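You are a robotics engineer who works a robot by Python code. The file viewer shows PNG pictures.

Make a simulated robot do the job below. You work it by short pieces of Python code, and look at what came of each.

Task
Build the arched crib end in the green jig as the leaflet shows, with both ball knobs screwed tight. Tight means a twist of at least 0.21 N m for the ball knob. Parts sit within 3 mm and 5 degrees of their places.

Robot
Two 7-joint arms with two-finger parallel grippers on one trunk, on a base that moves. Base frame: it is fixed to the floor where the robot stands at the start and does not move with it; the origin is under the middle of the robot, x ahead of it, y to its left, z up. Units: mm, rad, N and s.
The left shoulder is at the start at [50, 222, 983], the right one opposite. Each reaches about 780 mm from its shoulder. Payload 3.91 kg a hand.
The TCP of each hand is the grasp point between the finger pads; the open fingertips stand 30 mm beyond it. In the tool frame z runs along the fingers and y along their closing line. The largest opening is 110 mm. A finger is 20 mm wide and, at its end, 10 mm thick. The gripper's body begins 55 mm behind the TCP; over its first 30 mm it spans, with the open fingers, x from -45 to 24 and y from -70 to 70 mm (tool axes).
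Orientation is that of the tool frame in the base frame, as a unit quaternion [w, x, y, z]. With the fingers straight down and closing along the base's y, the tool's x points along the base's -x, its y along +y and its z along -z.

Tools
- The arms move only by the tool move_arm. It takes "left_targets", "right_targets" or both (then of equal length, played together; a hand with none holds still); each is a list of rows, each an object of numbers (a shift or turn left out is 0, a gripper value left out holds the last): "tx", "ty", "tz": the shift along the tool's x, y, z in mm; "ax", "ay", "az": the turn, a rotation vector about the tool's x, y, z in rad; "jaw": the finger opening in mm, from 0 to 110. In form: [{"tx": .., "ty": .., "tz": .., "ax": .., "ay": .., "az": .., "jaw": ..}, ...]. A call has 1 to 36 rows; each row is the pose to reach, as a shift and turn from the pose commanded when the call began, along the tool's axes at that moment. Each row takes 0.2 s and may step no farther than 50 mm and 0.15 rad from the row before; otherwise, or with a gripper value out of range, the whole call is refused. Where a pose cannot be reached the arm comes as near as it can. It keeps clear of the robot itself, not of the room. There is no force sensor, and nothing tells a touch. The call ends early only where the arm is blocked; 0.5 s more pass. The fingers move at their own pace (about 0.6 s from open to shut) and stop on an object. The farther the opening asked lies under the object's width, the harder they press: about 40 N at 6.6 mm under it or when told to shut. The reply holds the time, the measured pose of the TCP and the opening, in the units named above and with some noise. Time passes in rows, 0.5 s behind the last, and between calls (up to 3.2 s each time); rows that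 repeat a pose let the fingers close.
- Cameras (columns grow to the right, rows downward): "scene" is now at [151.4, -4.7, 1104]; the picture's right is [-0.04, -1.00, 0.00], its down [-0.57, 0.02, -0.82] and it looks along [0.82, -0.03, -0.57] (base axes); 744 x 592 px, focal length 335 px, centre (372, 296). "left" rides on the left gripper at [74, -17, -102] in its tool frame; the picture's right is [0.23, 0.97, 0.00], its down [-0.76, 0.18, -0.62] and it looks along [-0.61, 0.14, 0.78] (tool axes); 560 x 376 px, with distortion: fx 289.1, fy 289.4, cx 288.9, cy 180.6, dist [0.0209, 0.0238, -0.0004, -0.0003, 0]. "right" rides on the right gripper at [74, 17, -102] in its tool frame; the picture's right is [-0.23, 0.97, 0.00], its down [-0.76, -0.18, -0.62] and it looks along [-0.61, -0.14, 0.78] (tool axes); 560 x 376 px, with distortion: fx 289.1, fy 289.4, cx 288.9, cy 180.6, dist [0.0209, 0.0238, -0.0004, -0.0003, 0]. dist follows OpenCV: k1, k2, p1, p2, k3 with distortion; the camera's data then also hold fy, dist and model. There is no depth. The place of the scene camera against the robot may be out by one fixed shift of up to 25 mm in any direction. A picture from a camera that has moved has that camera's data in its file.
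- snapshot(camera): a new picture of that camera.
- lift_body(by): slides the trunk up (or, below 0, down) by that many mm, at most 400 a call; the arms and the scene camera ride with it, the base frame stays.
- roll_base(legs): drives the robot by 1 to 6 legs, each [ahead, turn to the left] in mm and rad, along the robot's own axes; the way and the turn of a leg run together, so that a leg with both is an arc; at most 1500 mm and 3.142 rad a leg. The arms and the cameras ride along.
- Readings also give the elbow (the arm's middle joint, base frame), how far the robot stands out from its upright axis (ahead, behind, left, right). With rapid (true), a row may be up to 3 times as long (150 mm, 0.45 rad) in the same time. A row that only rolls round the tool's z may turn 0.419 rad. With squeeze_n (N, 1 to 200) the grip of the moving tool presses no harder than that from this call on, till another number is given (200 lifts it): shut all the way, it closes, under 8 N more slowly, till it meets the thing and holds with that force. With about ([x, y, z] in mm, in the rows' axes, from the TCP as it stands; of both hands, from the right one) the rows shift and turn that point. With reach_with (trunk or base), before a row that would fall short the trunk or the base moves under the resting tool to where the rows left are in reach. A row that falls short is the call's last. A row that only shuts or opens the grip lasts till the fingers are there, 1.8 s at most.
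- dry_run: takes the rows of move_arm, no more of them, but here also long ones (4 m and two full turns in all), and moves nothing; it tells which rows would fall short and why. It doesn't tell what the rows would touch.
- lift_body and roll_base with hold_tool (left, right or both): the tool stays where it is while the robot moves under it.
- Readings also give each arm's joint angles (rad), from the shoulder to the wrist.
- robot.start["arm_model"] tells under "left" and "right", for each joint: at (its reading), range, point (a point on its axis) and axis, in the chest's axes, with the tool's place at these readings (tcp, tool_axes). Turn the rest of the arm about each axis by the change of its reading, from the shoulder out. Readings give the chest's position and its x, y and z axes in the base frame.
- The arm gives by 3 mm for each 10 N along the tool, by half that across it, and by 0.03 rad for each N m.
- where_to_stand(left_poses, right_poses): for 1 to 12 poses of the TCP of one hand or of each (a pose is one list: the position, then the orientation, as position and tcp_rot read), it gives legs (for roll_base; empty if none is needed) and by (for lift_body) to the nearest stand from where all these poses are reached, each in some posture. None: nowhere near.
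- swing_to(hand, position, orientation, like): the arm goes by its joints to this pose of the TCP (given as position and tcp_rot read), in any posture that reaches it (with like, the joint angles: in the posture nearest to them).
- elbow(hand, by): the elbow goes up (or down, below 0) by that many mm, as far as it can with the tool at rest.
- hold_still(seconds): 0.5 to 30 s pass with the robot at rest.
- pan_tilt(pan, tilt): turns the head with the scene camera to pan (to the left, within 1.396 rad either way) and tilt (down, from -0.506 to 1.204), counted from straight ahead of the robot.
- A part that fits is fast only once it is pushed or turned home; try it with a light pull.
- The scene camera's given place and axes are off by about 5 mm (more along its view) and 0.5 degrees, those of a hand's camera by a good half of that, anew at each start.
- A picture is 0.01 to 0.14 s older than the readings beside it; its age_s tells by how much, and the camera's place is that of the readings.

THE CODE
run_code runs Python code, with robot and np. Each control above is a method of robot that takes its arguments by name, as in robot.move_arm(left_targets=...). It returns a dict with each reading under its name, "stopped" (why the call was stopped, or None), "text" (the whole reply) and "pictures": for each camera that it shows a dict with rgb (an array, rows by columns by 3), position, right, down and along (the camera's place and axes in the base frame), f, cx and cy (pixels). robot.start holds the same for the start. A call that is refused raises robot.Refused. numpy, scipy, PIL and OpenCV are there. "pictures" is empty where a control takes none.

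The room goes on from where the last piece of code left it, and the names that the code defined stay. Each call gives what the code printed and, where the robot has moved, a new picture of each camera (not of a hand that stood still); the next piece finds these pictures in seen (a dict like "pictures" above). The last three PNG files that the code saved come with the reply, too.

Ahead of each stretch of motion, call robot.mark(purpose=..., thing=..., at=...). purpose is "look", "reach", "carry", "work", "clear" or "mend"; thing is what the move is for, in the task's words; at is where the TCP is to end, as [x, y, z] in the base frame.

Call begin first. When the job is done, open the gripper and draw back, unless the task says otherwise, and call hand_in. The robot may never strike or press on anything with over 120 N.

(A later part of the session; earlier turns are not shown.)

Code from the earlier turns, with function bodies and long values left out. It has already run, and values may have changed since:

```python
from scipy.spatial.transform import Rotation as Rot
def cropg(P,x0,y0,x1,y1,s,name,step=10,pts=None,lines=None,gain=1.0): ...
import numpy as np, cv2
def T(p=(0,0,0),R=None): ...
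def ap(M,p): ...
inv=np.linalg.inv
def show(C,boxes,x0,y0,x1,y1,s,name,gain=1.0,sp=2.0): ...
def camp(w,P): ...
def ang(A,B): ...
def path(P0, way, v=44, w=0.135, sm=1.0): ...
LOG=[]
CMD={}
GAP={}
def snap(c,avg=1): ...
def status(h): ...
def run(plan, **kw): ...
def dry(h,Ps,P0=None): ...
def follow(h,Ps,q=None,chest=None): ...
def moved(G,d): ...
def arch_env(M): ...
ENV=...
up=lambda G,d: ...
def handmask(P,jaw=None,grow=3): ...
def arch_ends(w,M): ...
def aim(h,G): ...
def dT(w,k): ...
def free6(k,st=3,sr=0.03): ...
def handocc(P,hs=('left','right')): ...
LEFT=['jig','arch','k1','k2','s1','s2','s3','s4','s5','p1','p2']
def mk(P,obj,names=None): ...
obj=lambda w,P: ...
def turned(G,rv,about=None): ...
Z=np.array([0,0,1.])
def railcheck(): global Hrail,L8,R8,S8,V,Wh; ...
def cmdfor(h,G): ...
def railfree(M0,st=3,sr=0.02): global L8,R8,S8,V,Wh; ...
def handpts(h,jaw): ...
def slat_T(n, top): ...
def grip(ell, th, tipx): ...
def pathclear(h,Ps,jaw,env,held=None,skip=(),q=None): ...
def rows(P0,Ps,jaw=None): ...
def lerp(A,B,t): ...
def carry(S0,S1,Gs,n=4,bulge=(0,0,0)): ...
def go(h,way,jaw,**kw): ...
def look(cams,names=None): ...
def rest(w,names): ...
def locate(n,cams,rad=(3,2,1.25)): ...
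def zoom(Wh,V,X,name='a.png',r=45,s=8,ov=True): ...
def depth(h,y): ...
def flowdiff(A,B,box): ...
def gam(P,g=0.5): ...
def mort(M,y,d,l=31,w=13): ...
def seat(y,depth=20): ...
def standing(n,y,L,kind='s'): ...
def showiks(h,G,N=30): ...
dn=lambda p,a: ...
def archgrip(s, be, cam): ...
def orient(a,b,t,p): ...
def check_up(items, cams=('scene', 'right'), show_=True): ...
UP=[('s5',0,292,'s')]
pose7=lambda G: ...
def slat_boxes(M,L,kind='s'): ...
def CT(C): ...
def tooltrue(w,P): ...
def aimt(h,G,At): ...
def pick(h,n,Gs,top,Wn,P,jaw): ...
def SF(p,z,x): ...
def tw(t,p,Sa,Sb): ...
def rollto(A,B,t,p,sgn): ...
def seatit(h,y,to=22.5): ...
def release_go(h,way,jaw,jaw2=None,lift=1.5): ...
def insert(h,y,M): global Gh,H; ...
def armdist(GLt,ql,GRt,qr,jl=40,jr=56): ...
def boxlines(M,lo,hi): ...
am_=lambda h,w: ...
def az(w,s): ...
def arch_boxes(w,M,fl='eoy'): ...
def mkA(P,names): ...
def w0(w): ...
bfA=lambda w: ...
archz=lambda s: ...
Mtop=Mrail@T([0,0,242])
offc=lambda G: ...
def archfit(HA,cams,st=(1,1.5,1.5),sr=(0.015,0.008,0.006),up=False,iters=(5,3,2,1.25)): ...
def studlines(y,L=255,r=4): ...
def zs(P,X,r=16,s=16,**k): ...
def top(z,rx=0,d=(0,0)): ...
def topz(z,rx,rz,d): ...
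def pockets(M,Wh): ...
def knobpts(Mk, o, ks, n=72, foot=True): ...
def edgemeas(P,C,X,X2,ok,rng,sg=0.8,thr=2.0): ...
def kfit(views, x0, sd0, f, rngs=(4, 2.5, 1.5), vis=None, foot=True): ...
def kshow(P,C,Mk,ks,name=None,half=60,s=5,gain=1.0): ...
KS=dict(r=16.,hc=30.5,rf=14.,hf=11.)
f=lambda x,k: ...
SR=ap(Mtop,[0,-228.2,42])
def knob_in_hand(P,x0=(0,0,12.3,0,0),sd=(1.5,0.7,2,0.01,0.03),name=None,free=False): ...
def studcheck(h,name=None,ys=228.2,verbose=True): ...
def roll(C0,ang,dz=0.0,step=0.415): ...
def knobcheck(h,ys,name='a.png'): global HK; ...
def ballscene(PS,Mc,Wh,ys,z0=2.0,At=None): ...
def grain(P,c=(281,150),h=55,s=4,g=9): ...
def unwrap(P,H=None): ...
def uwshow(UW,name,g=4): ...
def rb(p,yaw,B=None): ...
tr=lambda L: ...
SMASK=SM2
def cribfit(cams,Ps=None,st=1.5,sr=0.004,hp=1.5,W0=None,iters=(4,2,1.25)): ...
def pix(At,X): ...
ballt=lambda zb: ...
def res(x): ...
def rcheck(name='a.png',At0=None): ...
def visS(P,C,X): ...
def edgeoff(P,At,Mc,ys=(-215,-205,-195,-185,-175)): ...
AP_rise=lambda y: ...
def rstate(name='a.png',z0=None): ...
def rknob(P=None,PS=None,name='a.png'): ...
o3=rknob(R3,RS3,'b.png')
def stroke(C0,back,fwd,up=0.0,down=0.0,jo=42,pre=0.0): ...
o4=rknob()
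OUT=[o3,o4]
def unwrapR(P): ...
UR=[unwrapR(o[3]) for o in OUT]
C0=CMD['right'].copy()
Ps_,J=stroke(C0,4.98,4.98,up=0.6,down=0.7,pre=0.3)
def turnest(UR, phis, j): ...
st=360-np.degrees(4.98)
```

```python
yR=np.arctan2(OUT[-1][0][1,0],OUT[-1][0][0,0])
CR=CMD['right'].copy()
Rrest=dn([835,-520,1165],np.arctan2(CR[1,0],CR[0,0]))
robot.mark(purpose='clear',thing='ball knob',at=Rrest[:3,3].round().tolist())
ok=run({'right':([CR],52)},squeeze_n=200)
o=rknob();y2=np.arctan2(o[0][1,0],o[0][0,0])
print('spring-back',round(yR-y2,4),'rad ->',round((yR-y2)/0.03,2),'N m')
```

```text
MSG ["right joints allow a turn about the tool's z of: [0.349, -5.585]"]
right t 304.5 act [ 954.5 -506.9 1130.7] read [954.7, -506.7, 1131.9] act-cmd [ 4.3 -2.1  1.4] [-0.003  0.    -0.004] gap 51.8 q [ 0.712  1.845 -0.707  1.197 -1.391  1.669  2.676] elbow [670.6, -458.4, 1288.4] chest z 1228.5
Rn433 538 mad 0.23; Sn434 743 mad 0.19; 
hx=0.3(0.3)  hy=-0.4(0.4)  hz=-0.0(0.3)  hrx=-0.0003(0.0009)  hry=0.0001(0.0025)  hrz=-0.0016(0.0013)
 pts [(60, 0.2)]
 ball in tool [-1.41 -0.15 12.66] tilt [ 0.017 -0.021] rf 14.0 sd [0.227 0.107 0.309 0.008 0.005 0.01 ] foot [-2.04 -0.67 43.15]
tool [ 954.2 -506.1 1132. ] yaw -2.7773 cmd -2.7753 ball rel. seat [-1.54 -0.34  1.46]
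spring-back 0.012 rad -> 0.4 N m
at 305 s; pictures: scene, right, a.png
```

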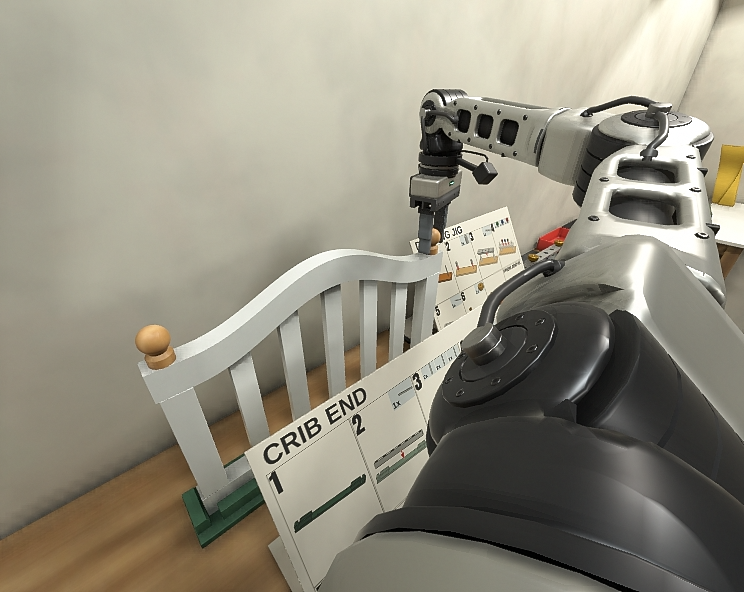

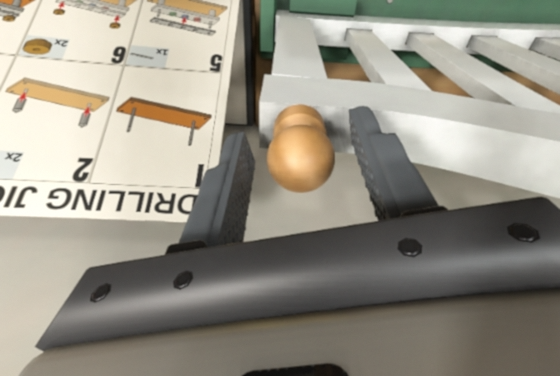

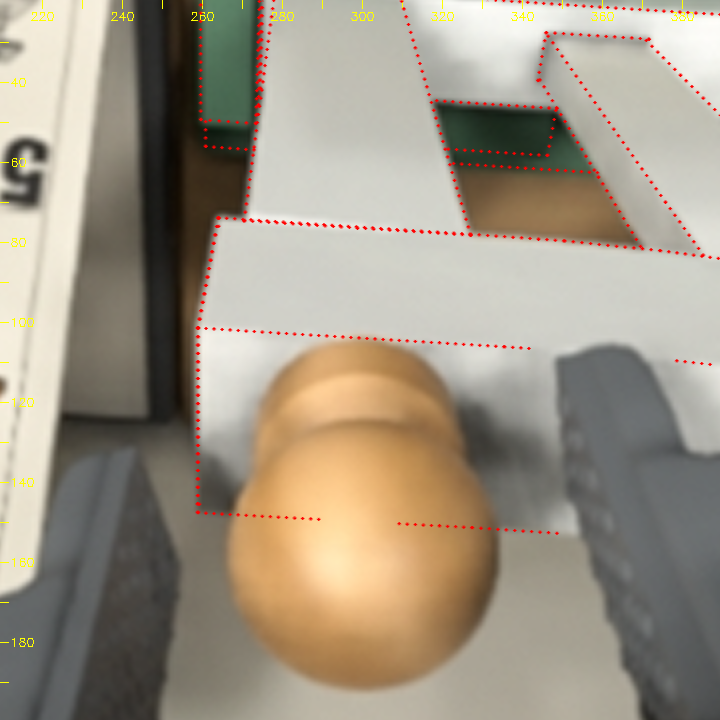

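```python
ENV.pop('k1',None);ENV['knobR']=[(T(SR),[-12,-12,0],[12,12,47],'o')]
R1_=moved(CR,52*Z)
Rrest=turned(moved(CR,[-125,-25,62]),[0,-0.25,0])
PF=path(CR,[(R1_,22),Rrest],sm=0.6)
q=pathclear('right',PF,52,ENV);d=dry('right',PF);print(d,[P[:3,3].round().tolist() for P in PF])
assert 'every row' in str(d)
robot.mark(purpose='clear',thing='ball knob',at=Rrest[:3,3].round().tolist())
ok=run({'right':(PF,52)})
PS=snap('scene',avg=6);PS['mask']=SMASK
PRf=snap('right',avg=2);handmask(PRf)
Mc,Wh,V=cribfit(None,[PS]);Cs=camp(Wh,PS)
D=inv(Mtop)@Mc;print('arch',D[:3,3].round(1),Rot.from_matrix(D[:3,:3]).as_rotvec().round(4))
print({n:(ap(dT(Wh,n+'u'),[0,0,L]))[:2].round(1).tolist() for n,y,L,k in UP})
ballscene(PS,Mc,Wh,228.2,0.0);ballscene(PS,Mc,Wh,-228.2,0.0)
cropg(PS,110,190,520,560,3,'a.png',step=0)
cropg(PS,400,210,465,275,12,'b.png')
```

```text
n 7 ikerr 0.0 margin 0.19 q [ 1.189  2.379 -1.07   1.654 -1.23   1.523  2.599] 
 [(8.2, 'fing', 'knobR', 0), (16.1, 'fing', 'arch', 0), (29.6, 'fing', 'upp2', 1), (98.9, 'fing', 'leaf', 6)]
every row is in reach [[950.0, -505.0, 1137.0], [950.0, -505.0, 1157.0], [947.0, -506.0, 1176.0], [919.0, -511.0, 1184.0], [879.0, -519.0, 1187.0], [841.0, -527.0, 1190.0], [825.0, -530.0, 1191.0]]
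MSG ["right joints allow a turn about the tool's z of: [0.698, -5.585]"]
right t 306.4 act [ 828.6 -531.4 1192.9] read [829.0, -530.9, 1193.8] act-cmd [ 3.4 -1.6  1.7] [-0.    -0.001  0.002] gap 51.8 q [ 1.178  2.354 -1.047  1.614 -1.234  1.543  2.587] elbow [510.4, -461.0, 1311.7] chest z 1225.1
Sn437 717 mad 0.18; 
hx=0.1(0.7)  hy=0.2(0.5)  hz=-0.0(0.3)  hrx=-0.0000(0.0009)  hry=-0.0025(0.0047)  hrz=0.0002(0.0022)
arch [ 0.1  0.2 -0. ] [-0.    -0.003  0.   ]
{'s5': [0.2, -0.3], 's4': [-0.0, -0.2], 's1': [0.3, -0.1], 's2': [0.6, -0.4], 's3': [0.1, 0.2], 'p2': [0.0, -0.0], 'p1': [0.1, 0.4]}
 pts [(100, 0.18)]
 scene: knob over seat [-0.55  0.13 -0.02] [0.15 0.07 0.15]
 pts [(97, 0.2)]
 scene: knob over seat [-0.59 -0.04 -0.08] [0.15 0.3  0.21]
at 306 s; pictures: scene, right, a.png, b.png
```

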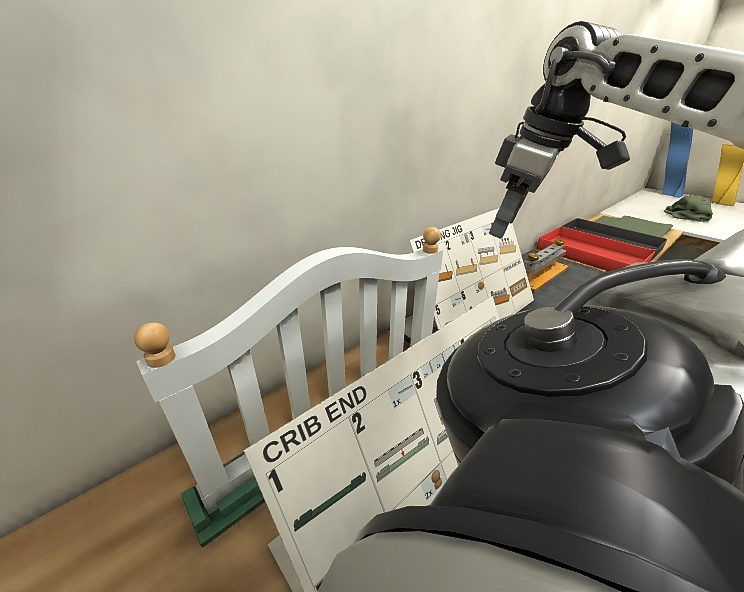

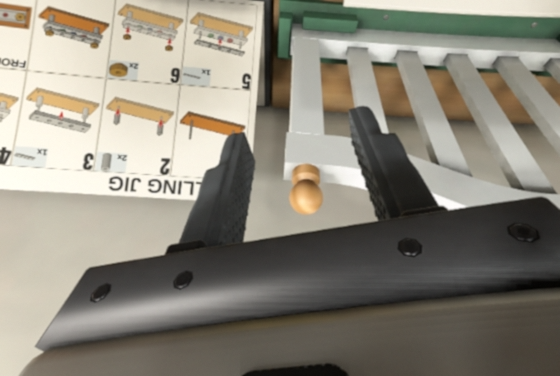

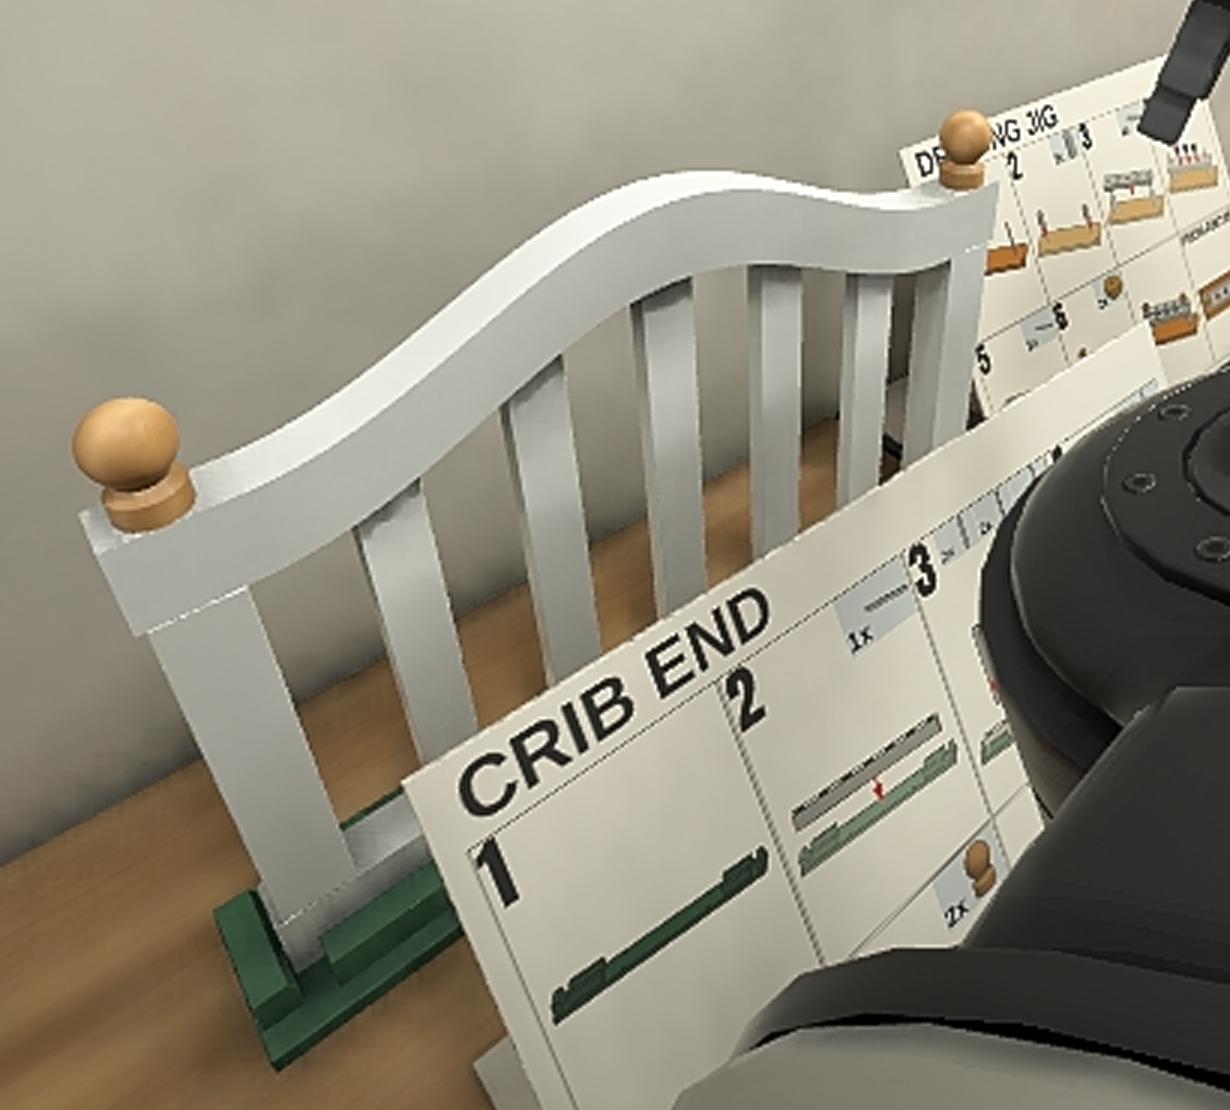

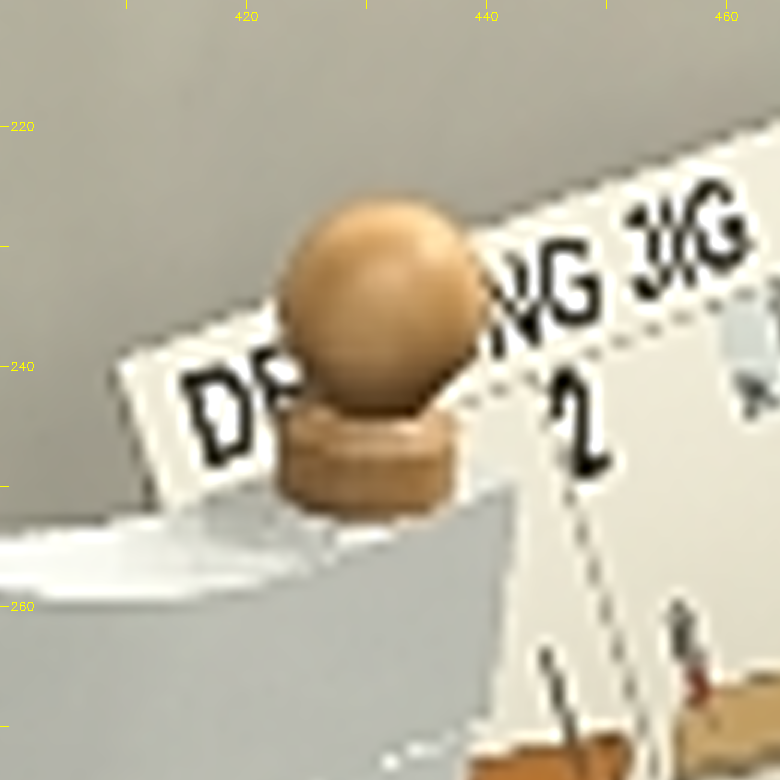

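```python
print(LEFT,GAP)
show(Cs,[ENV['leaf'][0]]+V[0][1](Wh),110,190,540,590,2.6,'a.png')
Mc2,Wh2,V2=cribfit(None,[PRf,PS],hp=2.5,iters=(6,4,2,1.25))
show(camp(Wh2,PRf),V2[0][1](Wh2),250,0,560,220,4,'b.png')
```

```text
['jig', 'k1', 'k2', 'rail'] {'left': 49.9, 'right': 51.8}
Rn438 639 mad 0.28; Sn437 716 mad 0.19; 
hx=0.4(0.5)  hy=-0.2(0.5)  hz=-0.1(0.3)  hrx=0.0000(0.0009)  hry=-0.0004(0.0044)  hrz=0.0001(0.0019)
at 306 s; pictures: a.png, b.png
```

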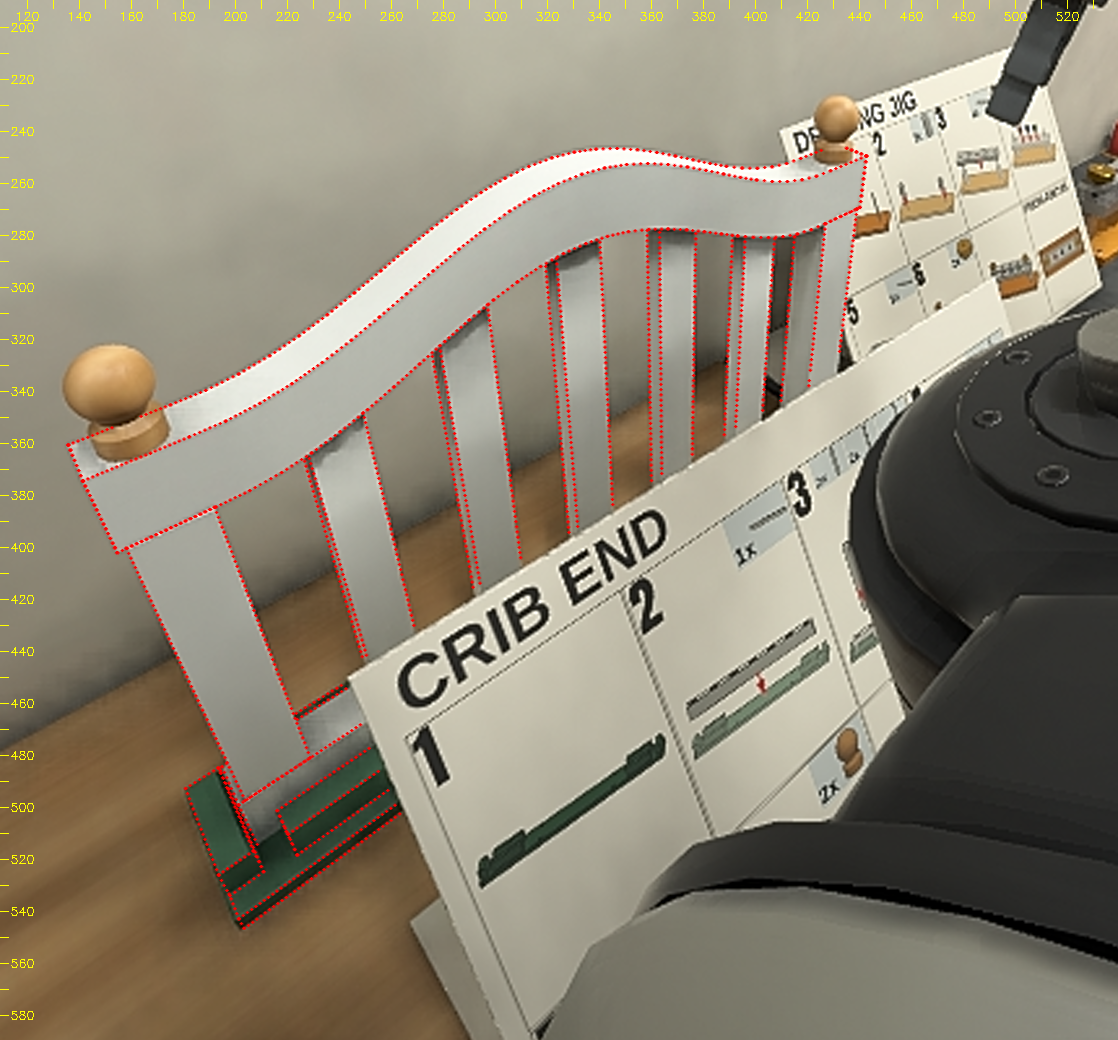

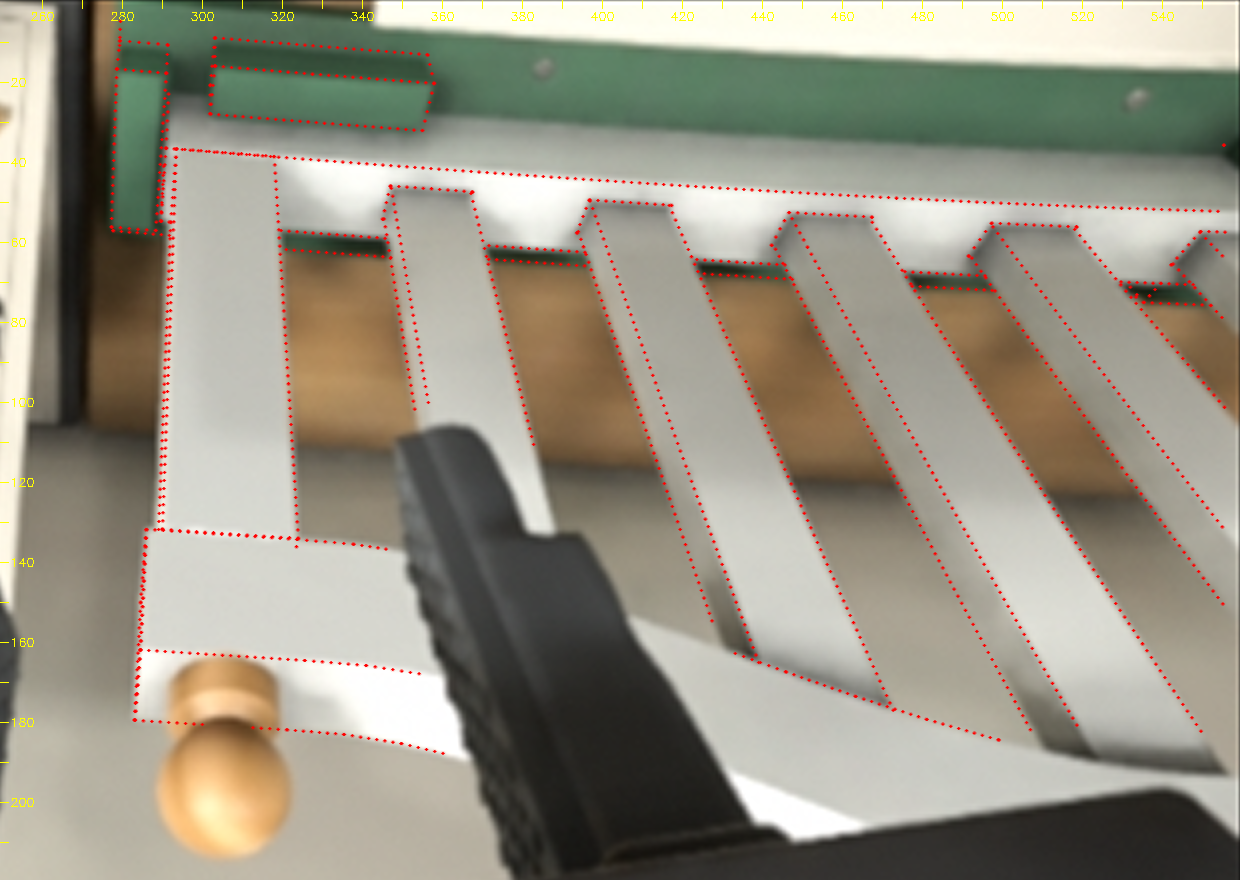

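Request:
hand_in()

```text
Handed in.
```

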